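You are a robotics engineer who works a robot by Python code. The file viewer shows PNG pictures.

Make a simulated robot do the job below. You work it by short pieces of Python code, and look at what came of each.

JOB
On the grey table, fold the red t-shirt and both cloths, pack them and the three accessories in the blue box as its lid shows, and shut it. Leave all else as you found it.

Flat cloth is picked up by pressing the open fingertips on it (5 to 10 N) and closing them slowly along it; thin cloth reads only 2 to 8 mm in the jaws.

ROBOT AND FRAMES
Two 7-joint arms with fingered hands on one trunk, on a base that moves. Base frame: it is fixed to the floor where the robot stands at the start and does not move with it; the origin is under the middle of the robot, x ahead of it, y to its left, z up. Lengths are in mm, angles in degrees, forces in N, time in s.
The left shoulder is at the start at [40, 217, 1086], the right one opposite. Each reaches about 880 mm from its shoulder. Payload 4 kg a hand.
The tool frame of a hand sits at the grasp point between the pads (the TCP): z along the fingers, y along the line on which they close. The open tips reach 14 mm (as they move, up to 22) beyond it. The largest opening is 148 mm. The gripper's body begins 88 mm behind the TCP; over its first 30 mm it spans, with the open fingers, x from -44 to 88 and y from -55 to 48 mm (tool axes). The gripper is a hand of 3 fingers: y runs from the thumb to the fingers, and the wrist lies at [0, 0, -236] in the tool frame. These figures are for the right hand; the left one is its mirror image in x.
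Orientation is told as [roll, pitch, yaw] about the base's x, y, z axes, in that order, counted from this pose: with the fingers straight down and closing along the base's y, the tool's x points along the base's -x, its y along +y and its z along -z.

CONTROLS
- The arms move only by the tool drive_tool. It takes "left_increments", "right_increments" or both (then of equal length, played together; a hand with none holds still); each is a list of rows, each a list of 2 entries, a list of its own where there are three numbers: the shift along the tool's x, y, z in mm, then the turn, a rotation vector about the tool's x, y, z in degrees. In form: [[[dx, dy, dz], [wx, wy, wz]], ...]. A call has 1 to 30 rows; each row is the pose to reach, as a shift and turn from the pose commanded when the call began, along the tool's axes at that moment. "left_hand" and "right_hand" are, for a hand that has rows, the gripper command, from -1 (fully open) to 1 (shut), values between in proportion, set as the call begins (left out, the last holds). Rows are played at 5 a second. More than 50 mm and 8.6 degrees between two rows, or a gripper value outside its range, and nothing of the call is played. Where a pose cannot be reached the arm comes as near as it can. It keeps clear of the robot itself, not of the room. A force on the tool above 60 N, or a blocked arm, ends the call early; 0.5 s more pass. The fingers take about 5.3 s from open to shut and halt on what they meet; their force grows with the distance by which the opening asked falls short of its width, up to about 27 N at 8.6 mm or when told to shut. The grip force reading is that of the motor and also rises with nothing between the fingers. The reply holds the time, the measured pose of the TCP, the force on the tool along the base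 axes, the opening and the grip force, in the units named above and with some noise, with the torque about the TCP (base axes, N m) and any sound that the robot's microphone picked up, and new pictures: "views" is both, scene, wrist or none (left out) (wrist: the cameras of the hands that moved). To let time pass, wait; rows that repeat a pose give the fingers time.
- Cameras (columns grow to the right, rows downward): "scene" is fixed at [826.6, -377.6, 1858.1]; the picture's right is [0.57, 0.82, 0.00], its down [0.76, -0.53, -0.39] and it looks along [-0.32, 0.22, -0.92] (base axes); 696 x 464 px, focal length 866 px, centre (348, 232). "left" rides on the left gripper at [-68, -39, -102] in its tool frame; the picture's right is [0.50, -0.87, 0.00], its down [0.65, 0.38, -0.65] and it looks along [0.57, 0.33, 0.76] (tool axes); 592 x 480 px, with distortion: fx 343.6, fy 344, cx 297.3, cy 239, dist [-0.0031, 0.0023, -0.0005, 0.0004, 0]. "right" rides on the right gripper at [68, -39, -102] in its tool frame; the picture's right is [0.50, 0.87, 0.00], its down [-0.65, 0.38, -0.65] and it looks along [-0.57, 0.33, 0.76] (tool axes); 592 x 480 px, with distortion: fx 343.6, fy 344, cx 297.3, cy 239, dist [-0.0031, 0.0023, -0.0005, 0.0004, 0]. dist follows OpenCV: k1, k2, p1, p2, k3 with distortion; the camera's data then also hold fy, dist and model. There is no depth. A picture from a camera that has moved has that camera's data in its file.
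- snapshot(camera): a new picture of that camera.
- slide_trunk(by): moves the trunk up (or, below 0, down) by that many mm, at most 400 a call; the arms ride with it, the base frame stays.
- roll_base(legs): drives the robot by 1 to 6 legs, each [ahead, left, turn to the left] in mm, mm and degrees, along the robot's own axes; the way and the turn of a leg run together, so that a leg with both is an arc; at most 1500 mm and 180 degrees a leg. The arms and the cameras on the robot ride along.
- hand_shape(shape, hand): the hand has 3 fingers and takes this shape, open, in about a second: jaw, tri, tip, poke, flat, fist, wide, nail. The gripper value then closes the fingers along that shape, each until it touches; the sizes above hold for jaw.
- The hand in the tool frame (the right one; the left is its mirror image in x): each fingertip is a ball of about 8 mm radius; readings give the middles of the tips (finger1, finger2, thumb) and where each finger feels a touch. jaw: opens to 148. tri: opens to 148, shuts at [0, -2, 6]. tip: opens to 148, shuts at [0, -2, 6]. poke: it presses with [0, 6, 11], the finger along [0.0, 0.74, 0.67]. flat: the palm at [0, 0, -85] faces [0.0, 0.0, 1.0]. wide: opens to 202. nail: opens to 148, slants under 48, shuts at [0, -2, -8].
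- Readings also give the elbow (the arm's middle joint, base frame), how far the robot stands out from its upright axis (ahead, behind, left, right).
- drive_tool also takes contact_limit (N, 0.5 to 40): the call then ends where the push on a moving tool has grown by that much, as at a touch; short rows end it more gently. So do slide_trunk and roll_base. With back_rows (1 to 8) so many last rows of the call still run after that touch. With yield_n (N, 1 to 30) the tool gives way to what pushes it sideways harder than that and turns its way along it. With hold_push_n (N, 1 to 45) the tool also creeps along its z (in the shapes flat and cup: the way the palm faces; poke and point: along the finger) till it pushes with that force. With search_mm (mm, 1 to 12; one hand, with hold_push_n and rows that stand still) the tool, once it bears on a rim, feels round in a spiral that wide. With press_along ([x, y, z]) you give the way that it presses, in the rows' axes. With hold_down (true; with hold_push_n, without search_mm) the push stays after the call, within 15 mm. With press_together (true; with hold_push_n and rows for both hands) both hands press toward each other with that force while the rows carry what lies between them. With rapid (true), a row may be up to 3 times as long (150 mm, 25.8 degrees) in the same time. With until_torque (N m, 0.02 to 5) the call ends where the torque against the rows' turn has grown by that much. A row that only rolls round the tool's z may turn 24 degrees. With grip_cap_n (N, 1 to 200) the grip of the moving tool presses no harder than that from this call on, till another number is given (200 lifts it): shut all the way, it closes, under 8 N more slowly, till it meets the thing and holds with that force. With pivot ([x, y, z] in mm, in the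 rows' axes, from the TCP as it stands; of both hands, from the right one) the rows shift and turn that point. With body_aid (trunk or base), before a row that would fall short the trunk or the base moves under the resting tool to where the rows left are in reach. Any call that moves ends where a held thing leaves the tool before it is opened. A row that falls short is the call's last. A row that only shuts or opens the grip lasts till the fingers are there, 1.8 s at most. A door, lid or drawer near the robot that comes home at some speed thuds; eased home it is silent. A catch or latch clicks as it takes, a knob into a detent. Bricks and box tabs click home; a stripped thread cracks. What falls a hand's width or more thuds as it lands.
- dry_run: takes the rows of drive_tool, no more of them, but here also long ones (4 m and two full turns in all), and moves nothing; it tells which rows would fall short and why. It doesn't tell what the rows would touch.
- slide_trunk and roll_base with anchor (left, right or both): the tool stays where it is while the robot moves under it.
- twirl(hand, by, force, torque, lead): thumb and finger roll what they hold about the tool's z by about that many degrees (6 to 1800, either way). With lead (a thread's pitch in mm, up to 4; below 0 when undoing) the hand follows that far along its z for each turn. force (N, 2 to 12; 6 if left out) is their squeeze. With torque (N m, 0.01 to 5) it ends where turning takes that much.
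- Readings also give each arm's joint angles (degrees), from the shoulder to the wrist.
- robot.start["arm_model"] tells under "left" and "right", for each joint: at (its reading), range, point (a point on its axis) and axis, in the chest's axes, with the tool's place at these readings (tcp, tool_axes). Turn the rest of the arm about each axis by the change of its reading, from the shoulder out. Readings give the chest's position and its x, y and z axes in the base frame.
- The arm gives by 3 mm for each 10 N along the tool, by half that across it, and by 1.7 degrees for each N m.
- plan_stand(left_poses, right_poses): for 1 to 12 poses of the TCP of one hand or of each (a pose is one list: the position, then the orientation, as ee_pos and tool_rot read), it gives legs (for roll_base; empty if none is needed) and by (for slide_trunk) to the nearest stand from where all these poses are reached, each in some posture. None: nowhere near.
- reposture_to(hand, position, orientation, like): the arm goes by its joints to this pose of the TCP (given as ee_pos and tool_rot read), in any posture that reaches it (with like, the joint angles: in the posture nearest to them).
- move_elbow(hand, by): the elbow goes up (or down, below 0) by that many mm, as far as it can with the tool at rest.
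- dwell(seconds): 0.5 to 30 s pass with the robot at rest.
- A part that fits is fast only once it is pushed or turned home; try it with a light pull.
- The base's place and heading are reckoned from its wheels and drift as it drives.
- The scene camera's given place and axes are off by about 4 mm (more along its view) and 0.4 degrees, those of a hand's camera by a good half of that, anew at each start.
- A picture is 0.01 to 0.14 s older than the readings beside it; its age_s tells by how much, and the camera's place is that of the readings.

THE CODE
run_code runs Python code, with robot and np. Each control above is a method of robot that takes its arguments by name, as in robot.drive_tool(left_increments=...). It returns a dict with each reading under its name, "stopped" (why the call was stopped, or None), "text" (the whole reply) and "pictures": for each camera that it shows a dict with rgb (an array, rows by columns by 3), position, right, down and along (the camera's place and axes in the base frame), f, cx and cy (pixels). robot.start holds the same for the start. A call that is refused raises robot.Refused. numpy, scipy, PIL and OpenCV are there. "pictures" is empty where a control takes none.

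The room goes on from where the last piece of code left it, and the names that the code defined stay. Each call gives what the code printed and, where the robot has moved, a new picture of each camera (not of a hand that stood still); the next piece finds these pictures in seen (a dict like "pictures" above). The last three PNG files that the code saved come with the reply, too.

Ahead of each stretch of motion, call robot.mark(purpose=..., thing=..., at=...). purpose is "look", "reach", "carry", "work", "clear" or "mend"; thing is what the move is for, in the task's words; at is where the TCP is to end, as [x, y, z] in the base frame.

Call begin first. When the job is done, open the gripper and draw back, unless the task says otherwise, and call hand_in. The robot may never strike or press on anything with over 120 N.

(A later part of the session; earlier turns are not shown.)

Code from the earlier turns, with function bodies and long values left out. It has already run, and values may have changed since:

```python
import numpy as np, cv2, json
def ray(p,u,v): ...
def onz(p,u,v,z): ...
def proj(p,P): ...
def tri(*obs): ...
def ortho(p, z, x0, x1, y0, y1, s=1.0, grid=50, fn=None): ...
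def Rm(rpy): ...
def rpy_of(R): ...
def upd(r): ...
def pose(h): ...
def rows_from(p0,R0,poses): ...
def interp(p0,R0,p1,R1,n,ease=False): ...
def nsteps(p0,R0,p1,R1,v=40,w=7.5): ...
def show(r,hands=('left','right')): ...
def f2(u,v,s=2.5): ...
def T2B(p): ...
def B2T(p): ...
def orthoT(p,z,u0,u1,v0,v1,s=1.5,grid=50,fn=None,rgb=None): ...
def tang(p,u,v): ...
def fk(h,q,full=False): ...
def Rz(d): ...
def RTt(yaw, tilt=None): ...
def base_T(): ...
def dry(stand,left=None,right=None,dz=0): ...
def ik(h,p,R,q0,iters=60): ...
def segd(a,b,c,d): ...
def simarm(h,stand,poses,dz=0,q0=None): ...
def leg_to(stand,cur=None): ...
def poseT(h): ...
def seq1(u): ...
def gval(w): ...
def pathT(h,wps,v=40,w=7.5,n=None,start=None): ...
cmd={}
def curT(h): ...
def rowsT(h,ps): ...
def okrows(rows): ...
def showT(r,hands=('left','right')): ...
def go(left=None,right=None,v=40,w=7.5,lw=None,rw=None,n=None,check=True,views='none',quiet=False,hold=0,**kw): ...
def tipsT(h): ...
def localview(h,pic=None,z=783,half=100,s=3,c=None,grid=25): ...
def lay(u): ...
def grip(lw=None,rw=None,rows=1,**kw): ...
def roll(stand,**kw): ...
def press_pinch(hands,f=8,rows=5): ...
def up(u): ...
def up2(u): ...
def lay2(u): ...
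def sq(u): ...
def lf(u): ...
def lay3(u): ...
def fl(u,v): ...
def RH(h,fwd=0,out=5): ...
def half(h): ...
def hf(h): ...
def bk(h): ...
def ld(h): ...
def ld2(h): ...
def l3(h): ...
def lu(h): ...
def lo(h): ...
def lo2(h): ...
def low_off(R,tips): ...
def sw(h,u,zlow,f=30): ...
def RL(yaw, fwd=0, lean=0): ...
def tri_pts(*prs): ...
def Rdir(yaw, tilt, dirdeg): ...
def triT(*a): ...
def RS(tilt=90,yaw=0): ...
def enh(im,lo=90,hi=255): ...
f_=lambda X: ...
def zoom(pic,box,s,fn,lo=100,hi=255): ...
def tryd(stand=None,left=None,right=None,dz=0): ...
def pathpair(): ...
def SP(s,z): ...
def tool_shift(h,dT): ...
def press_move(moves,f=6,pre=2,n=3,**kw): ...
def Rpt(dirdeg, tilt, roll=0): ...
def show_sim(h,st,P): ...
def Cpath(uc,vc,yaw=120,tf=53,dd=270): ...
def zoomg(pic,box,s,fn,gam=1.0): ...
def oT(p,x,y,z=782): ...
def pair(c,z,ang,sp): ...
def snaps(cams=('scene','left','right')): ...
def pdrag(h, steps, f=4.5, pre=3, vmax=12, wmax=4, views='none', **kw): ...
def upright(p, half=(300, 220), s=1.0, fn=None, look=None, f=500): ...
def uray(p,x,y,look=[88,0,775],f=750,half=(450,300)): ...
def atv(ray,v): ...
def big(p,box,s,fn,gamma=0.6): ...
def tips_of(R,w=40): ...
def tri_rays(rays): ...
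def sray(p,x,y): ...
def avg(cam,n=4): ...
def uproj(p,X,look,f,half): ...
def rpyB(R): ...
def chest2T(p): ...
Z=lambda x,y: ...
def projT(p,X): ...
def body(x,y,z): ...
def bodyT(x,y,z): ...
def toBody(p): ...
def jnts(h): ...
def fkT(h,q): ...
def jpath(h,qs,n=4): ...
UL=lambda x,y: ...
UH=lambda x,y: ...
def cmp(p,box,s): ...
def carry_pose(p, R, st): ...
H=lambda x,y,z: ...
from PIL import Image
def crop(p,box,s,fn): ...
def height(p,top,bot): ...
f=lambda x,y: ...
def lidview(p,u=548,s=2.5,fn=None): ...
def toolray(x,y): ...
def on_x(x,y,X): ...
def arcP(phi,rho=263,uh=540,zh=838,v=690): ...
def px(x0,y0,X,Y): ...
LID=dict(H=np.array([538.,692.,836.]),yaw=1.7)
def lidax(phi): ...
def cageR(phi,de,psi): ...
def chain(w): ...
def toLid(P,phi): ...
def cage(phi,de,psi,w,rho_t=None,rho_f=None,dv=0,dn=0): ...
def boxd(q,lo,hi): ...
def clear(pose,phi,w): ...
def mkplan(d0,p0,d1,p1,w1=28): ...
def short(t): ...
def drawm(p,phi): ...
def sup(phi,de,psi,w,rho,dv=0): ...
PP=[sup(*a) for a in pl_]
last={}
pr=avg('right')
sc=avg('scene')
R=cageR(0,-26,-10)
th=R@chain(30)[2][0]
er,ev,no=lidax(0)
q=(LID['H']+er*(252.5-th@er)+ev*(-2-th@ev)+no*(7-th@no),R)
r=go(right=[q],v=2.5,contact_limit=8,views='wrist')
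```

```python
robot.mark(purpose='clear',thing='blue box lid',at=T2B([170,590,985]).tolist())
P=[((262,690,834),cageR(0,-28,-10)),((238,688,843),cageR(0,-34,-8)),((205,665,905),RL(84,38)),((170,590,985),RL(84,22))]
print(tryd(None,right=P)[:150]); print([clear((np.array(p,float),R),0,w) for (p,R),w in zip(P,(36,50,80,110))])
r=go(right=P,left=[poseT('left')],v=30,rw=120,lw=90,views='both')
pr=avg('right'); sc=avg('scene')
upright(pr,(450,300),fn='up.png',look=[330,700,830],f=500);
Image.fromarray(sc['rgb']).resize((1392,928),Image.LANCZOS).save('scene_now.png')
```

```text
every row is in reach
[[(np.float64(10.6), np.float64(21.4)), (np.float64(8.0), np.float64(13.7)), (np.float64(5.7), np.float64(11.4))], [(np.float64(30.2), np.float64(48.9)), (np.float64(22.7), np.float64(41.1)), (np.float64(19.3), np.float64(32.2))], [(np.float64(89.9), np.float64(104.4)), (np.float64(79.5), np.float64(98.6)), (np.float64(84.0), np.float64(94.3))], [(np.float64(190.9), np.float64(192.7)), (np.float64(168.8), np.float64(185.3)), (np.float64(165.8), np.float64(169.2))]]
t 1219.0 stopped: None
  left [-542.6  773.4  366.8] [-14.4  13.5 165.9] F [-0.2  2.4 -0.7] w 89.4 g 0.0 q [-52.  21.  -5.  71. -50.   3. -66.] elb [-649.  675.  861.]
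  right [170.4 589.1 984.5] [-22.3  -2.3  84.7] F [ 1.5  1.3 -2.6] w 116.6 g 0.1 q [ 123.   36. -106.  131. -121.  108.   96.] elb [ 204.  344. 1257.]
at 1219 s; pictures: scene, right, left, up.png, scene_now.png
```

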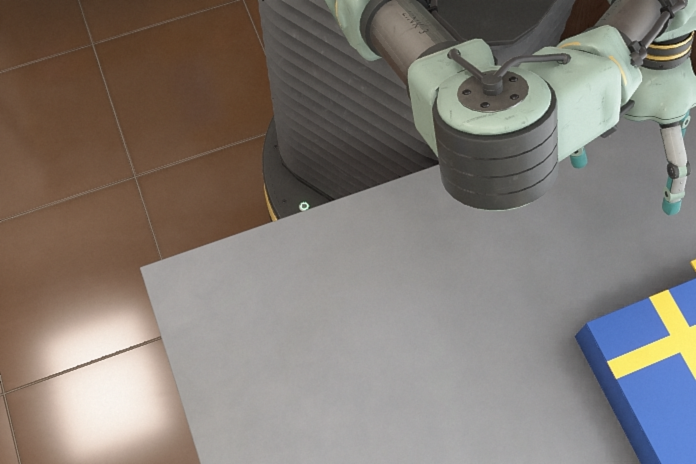

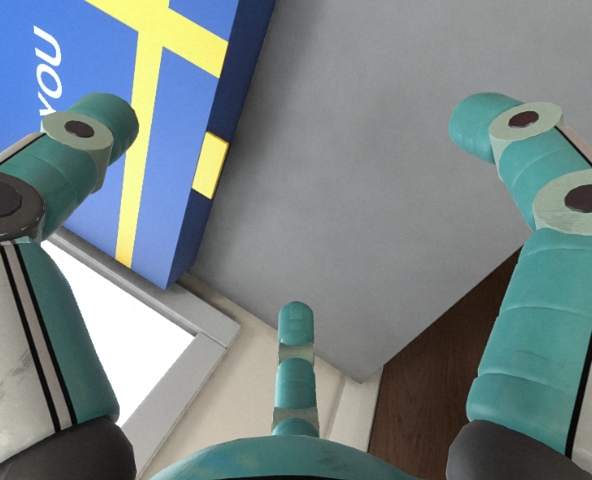

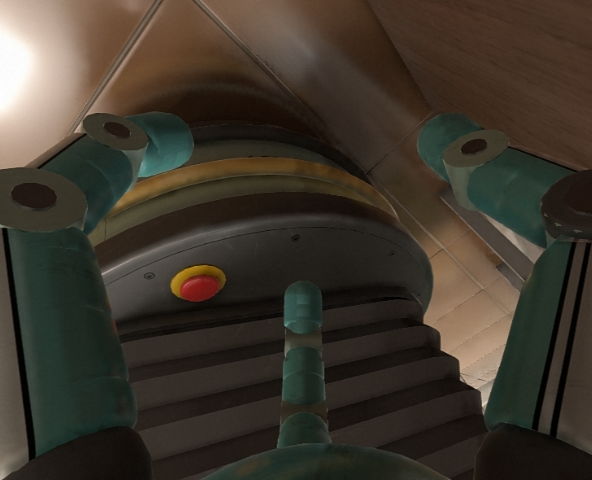

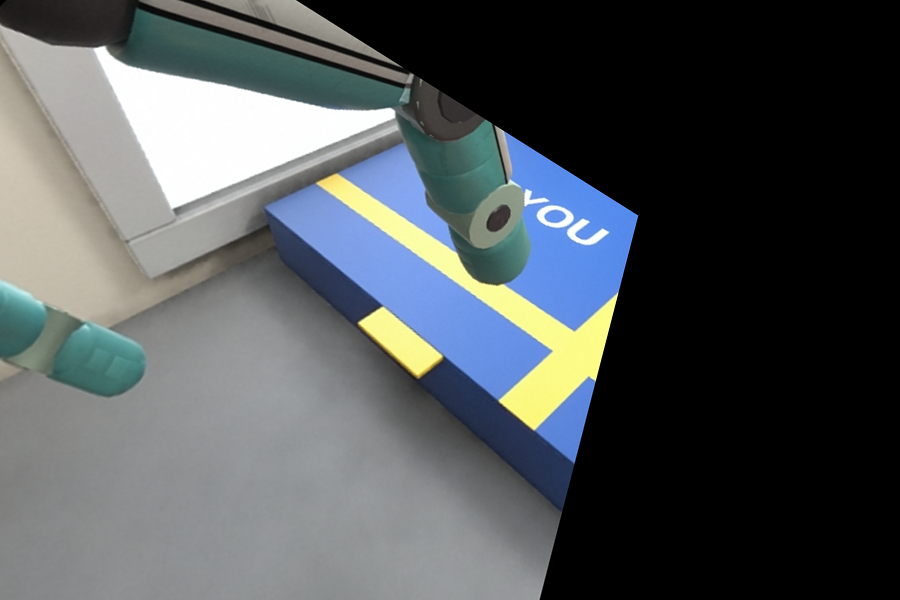

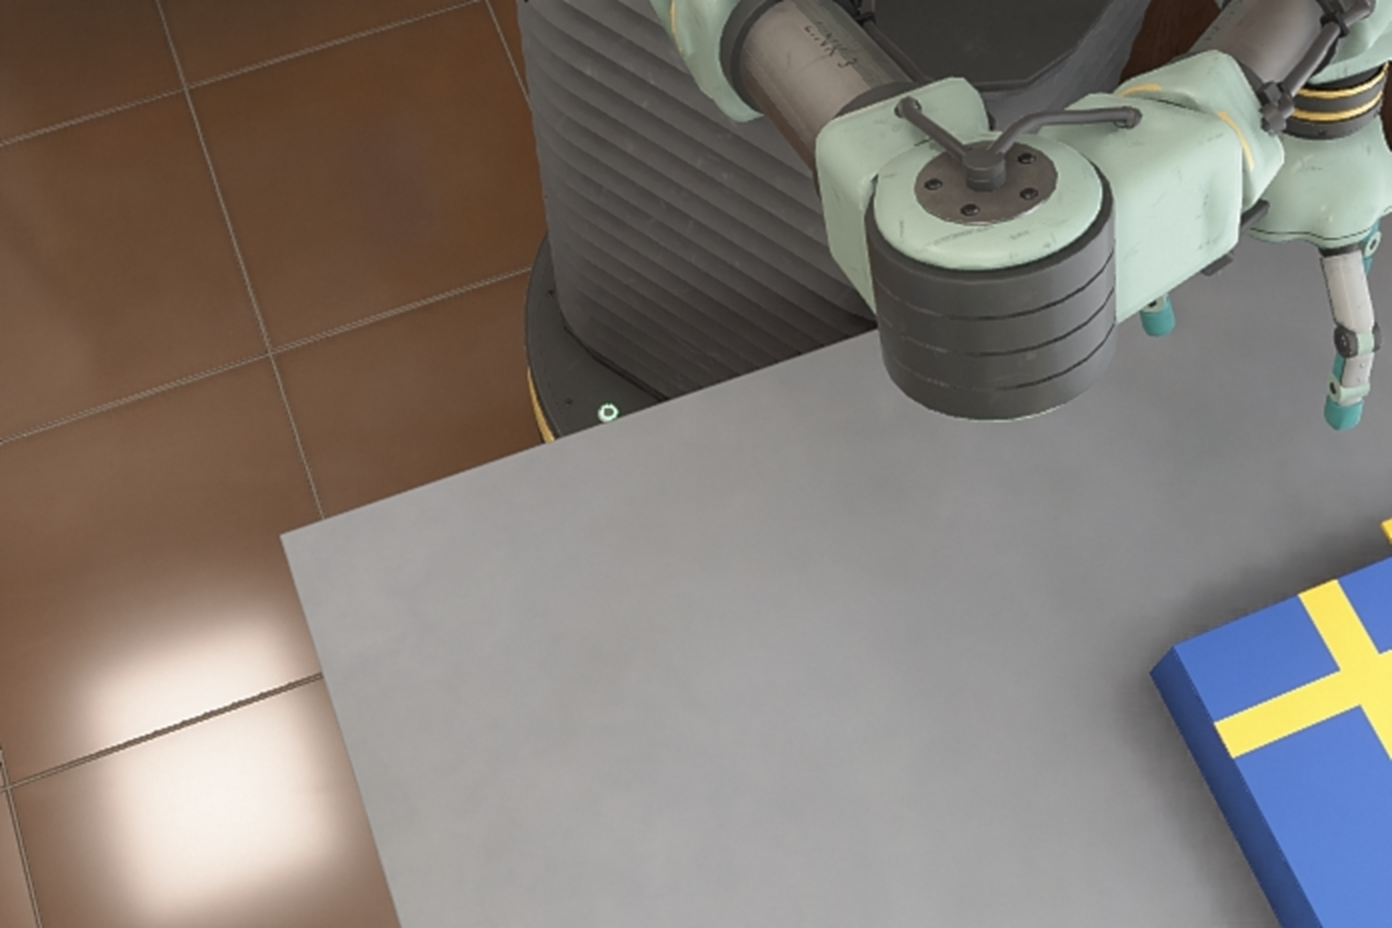

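Request:
hand_in()

```text
Handed in.
```

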